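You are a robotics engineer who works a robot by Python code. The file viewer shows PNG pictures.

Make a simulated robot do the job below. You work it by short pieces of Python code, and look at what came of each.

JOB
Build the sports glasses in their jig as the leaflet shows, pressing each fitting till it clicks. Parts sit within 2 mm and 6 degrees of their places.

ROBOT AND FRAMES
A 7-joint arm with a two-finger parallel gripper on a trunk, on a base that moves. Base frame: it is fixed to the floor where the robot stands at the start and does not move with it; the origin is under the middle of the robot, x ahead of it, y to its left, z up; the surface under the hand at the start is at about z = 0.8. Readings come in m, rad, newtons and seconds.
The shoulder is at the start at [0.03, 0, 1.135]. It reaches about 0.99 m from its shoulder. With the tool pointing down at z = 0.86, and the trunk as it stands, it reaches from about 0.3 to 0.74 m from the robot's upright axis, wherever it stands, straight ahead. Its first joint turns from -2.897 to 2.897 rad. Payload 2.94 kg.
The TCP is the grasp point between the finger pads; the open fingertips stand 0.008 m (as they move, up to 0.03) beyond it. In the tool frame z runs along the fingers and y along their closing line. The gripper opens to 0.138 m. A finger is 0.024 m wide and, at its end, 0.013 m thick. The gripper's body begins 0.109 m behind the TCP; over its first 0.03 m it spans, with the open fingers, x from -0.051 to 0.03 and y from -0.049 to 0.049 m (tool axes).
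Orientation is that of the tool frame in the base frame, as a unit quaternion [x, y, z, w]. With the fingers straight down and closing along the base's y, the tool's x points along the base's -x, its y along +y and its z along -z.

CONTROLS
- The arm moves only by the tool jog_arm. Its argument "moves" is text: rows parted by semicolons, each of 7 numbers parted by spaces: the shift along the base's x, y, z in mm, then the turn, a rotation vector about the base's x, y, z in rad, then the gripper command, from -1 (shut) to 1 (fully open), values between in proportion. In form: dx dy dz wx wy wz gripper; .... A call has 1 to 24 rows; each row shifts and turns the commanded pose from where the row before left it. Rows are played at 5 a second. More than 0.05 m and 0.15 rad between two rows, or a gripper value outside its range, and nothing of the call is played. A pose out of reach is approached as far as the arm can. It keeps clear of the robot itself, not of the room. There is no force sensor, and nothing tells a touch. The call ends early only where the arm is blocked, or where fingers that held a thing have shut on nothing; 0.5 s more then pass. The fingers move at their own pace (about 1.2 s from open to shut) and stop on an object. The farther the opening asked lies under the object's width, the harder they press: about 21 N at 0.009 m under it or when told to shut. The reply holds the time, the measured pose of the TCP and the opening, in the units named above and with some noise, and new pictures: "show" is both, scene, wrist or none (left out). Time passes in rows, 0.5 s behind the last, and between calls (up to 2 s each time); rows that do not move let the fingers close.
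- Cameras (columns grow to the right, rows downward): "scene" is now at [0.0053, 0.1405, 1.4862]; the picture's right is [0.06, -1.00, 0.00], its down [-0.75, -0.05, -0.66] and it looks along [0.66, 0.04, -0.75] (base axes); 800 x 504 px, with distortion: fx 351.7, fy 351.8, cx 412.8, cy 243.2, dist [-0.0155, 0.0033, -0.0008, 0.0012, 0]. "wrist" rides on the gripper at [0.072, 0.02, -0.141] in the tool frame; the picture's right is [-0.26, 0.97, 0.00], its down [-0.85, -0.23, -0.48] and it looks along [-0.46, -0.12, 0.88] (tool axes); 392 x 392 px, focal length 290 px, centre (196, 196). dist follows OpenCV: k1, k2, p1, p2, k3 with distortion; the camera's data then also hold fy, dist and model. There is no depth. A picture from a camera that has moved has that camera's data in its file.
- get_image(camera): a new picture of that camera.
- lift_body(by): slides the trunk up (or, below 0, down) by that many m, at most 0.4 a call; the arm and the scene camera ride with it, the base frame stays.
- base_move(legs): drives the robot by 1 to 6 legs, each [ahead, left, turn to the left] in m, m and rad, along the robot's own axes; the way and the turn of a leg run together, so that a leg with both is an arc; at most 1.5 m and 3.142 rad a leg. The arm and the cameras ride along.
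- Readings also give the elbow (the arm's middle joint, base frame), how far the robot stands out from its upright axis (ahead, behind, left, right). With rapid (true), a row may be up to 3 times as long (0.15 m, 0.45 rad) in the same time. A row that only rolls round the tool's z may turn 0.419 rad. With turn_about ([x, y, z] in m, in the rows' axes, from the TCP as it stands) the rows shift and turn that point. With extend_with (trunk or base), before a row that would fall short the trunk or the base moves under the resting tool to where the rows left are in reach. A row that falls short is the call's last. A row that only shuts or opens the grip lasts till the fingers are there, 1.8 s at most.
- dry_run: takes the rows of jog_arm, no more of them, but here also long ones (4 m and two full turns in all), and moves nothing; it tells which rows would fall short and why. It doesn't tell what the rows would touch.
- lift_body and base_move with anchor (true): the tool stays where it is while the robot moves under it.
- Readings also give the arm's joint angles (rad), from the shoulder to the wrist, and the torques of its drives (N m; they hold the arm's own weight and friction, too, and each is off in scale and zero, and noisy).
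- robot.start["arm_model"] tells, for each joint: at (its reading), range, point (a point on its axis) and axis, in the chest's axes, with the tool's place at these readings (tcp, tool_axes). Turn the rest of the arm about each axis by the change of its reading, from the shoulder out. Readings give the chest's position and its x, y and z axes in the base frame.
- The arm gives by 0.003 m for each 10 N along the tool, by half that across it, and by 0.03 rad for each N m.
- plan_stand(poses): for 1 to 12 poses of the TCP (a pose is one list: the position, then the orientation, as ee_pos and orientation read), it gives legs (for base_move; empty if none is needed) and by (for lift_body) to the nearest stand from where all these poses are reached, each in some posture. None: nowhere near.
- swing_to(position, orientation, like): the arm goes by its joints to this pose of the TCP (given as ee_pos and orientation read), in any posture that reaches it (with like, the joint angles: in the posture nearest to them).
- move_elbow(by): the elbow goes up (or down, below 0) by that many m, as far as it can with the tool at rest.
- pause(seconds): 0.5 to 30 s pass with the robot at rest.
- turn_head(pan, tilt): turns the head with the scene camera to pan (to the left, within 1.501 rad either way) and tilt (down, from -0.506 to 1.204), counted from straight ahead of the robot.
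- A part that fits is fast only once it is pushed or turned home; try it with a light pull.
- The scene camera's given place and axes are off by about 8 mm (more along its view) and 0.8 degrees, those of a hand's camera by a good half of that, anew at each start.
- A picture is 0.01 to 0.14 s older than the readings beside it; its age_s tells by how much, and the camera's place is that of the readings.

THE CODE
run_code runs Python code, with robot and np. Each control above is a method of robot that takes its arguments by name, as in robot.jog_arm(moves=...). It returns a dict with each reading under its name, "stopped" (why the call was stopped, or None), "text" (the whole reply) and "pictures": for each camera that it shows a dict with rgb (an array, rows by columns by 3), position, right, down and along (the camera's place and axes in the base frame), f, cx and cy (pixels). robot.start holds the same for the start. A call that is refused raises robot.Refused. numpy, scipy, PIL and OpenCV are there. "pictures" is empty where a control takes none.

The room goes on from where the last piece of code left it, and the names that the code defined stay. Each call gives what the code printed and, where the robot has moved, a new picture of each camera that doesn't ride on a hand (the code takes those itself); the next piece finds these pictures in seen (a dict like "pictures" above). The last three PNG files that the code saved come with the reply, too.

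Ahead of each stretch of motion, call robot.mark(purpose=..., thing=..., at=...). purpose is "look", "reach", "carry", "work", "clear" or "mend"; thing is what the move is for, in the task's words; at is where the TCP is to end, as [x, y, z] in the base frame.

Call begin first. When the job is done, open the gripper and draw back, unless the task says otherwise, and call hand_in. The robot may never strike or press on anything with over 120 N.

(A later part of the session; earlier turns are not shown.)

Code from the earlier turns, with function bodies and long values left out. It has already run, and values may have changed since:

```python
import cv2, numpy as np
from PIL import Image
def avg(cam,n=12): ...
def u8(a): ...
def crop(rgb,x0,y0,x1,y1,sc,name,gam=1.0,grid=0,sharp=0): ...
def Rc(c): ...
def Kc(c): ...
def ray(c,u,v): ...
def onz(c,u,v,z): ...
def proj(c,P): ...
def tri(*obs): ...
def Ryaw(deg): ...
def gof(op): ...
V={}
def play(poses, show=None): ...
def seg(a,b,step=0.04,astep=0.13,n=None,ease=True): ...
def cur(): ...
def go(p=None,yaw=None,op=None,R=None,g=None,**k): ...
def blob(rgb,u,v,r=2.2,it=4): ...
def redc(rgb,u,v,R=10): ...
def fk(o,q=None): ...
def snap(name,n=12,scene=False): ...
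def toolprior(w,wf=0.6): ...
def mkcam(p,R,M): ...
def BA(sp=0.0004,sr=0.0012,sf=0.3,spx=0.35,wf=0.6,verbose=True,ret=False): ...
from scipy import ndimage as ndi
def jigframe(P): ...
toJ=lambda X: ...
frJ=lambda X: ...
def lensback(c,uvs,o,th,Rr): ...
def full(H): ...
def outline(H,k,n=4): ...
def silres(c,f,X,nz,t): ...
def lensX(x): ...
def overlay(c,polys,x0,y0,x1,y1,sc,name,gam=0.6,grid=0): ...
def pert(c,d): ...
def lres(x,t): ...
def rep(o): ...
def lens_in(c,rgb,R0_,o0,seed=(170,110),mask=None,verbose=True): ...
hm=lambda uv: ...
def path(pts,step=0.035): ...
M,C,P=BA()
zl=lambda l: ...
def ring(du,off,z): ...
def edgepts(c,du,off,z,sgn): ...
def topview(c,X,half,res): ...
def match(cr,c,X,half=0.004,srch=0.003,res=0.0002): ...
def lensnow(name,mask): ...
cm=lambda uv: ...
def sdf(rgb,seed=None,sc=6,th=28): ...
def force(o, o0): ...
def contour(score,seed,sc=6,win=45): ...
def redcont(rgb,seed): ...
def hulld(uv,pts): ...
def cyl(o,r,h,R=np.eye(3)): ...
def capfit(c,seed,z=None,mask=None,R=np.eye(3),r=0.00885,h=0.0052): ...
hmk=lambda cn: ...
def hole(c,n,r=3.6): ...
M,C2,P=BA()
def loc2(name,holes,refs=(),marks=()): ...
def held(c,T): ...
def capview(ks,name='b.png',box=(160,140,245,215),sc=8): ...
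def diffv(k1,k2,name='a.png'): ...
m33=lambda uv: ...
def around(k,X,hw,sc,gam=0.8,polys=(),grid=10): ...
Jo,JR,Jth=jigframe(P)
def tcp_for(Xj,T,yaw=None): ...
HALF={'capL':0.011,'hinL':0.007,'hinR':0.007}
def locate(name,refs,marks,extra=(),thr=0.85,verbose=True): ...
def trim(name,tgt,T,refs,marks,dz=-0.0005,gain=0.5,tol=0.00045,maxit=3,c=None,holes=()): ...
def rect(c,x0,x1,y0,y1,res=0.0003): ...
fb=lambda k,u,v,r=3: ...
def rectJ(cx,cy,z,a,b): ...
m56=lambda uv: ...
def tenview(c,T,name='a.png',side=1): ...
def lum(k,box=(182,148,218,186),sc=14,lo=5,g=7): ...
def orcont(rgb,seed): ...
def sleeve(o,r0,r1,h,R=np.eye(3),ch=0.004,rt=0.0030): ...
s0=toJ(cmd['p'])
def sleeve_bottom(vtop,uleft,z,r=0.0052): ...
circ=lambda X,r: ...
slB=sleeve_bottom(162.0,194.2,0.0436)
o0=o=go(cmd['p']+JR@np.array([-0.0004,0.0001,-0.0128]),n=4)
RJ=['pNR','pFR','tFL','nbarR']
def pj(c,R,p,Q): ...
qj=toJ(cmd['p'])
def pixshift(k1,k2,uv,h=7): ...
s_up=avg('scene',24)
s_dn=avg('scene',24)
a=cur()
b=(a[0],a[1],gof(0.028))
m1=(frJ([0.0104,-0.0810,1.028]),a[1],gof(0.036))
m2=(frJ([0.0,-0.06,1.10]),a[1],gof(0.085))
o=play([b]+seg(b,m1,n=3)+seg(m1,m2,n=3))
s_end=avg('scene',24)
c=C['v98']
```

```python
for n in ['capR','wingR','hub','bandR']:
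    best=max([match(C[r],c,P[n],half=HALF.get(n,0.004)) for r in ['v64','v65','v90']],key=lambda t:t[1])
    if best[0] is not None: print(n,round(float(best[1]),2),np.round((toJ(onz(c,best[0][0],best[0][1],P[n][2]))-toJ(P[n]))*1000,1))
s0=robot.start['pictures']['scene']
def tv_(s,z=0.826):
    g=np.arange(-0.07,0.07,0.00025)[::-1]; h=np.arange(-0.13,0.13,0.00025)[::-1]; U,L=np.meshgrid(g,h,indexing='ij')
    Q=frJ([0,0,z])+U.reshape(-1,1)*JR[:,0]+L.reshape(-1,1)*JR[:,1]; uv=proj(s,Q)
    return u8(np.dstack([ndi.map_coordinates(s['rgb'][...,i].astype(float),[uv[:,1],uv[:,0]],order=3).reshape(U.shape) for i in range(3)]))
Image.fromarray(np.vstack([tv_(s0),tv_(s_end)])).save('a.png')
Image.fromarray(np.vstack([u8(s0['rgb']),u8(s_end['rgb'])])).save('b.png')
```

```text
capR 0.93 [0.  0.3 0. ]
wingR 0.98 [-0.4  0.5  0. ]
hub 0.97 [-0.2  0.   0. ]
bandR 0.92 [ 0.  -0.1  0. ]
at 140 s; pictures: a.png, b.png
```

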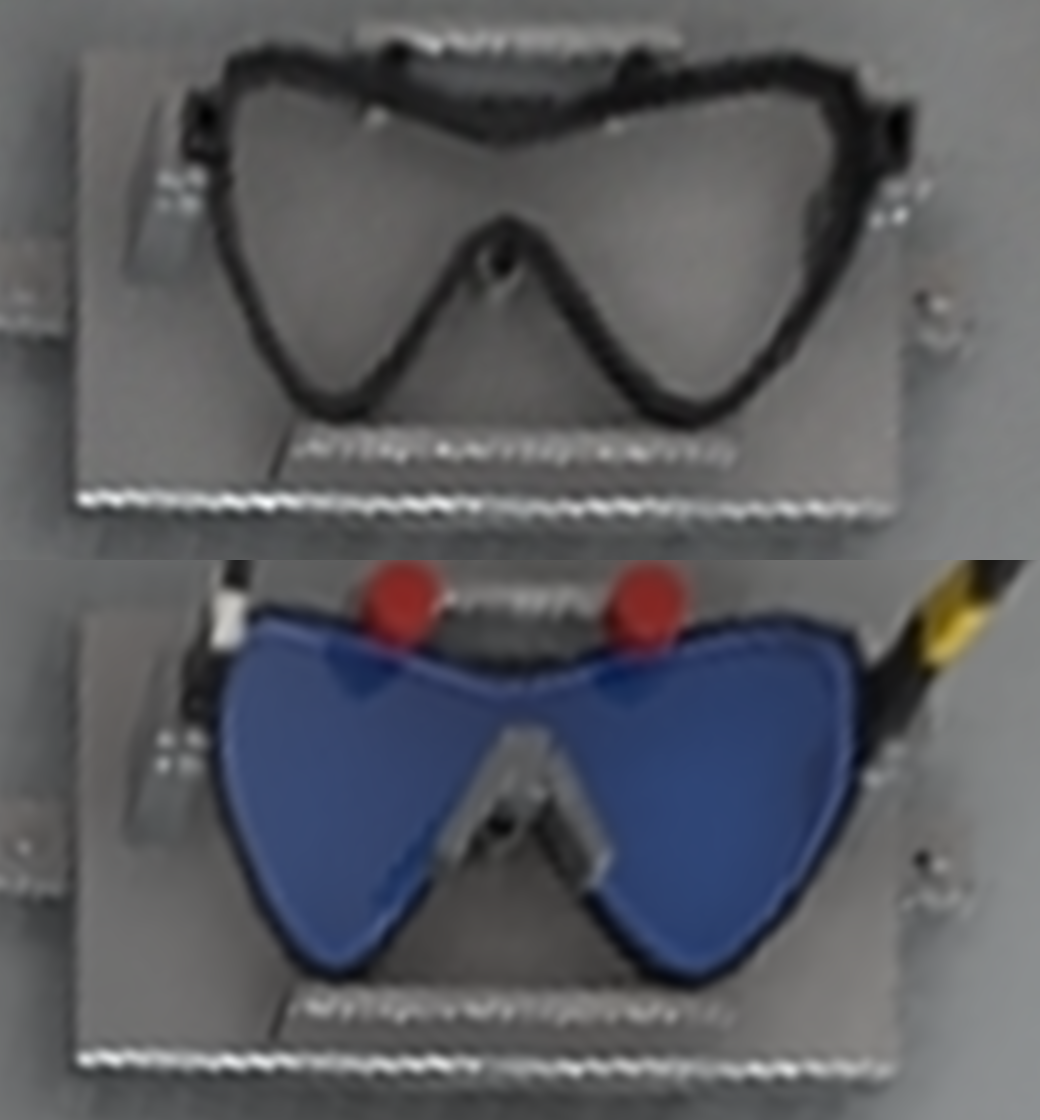

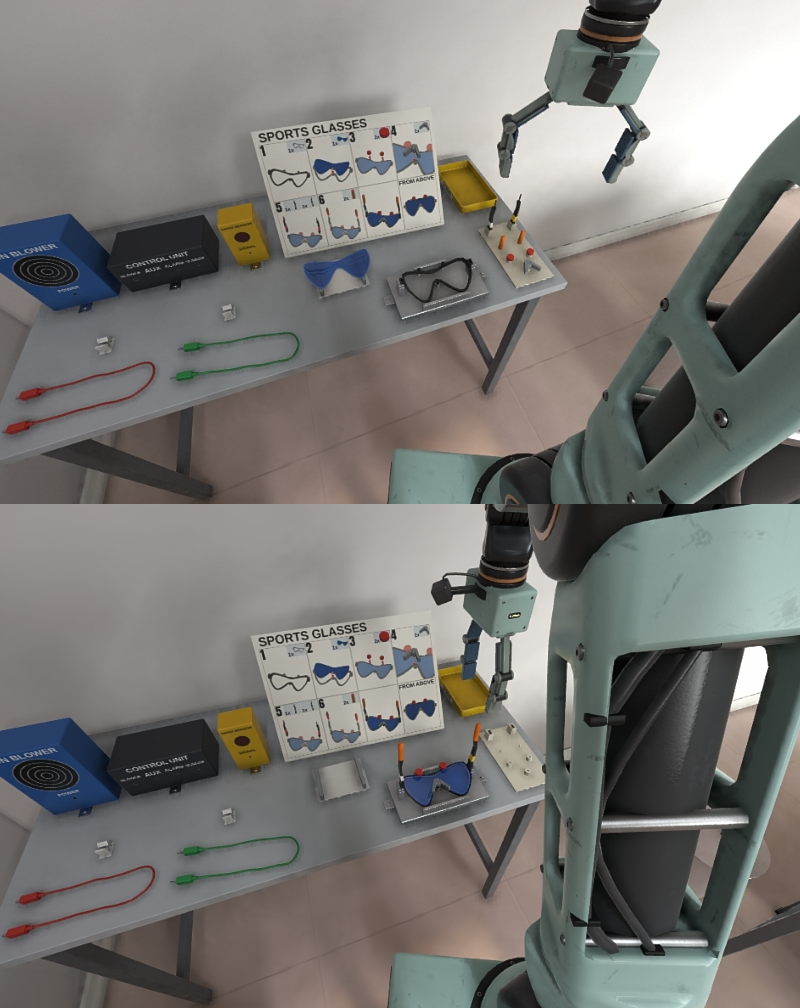

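Request:
hand_in()

```text
Handed in.
```

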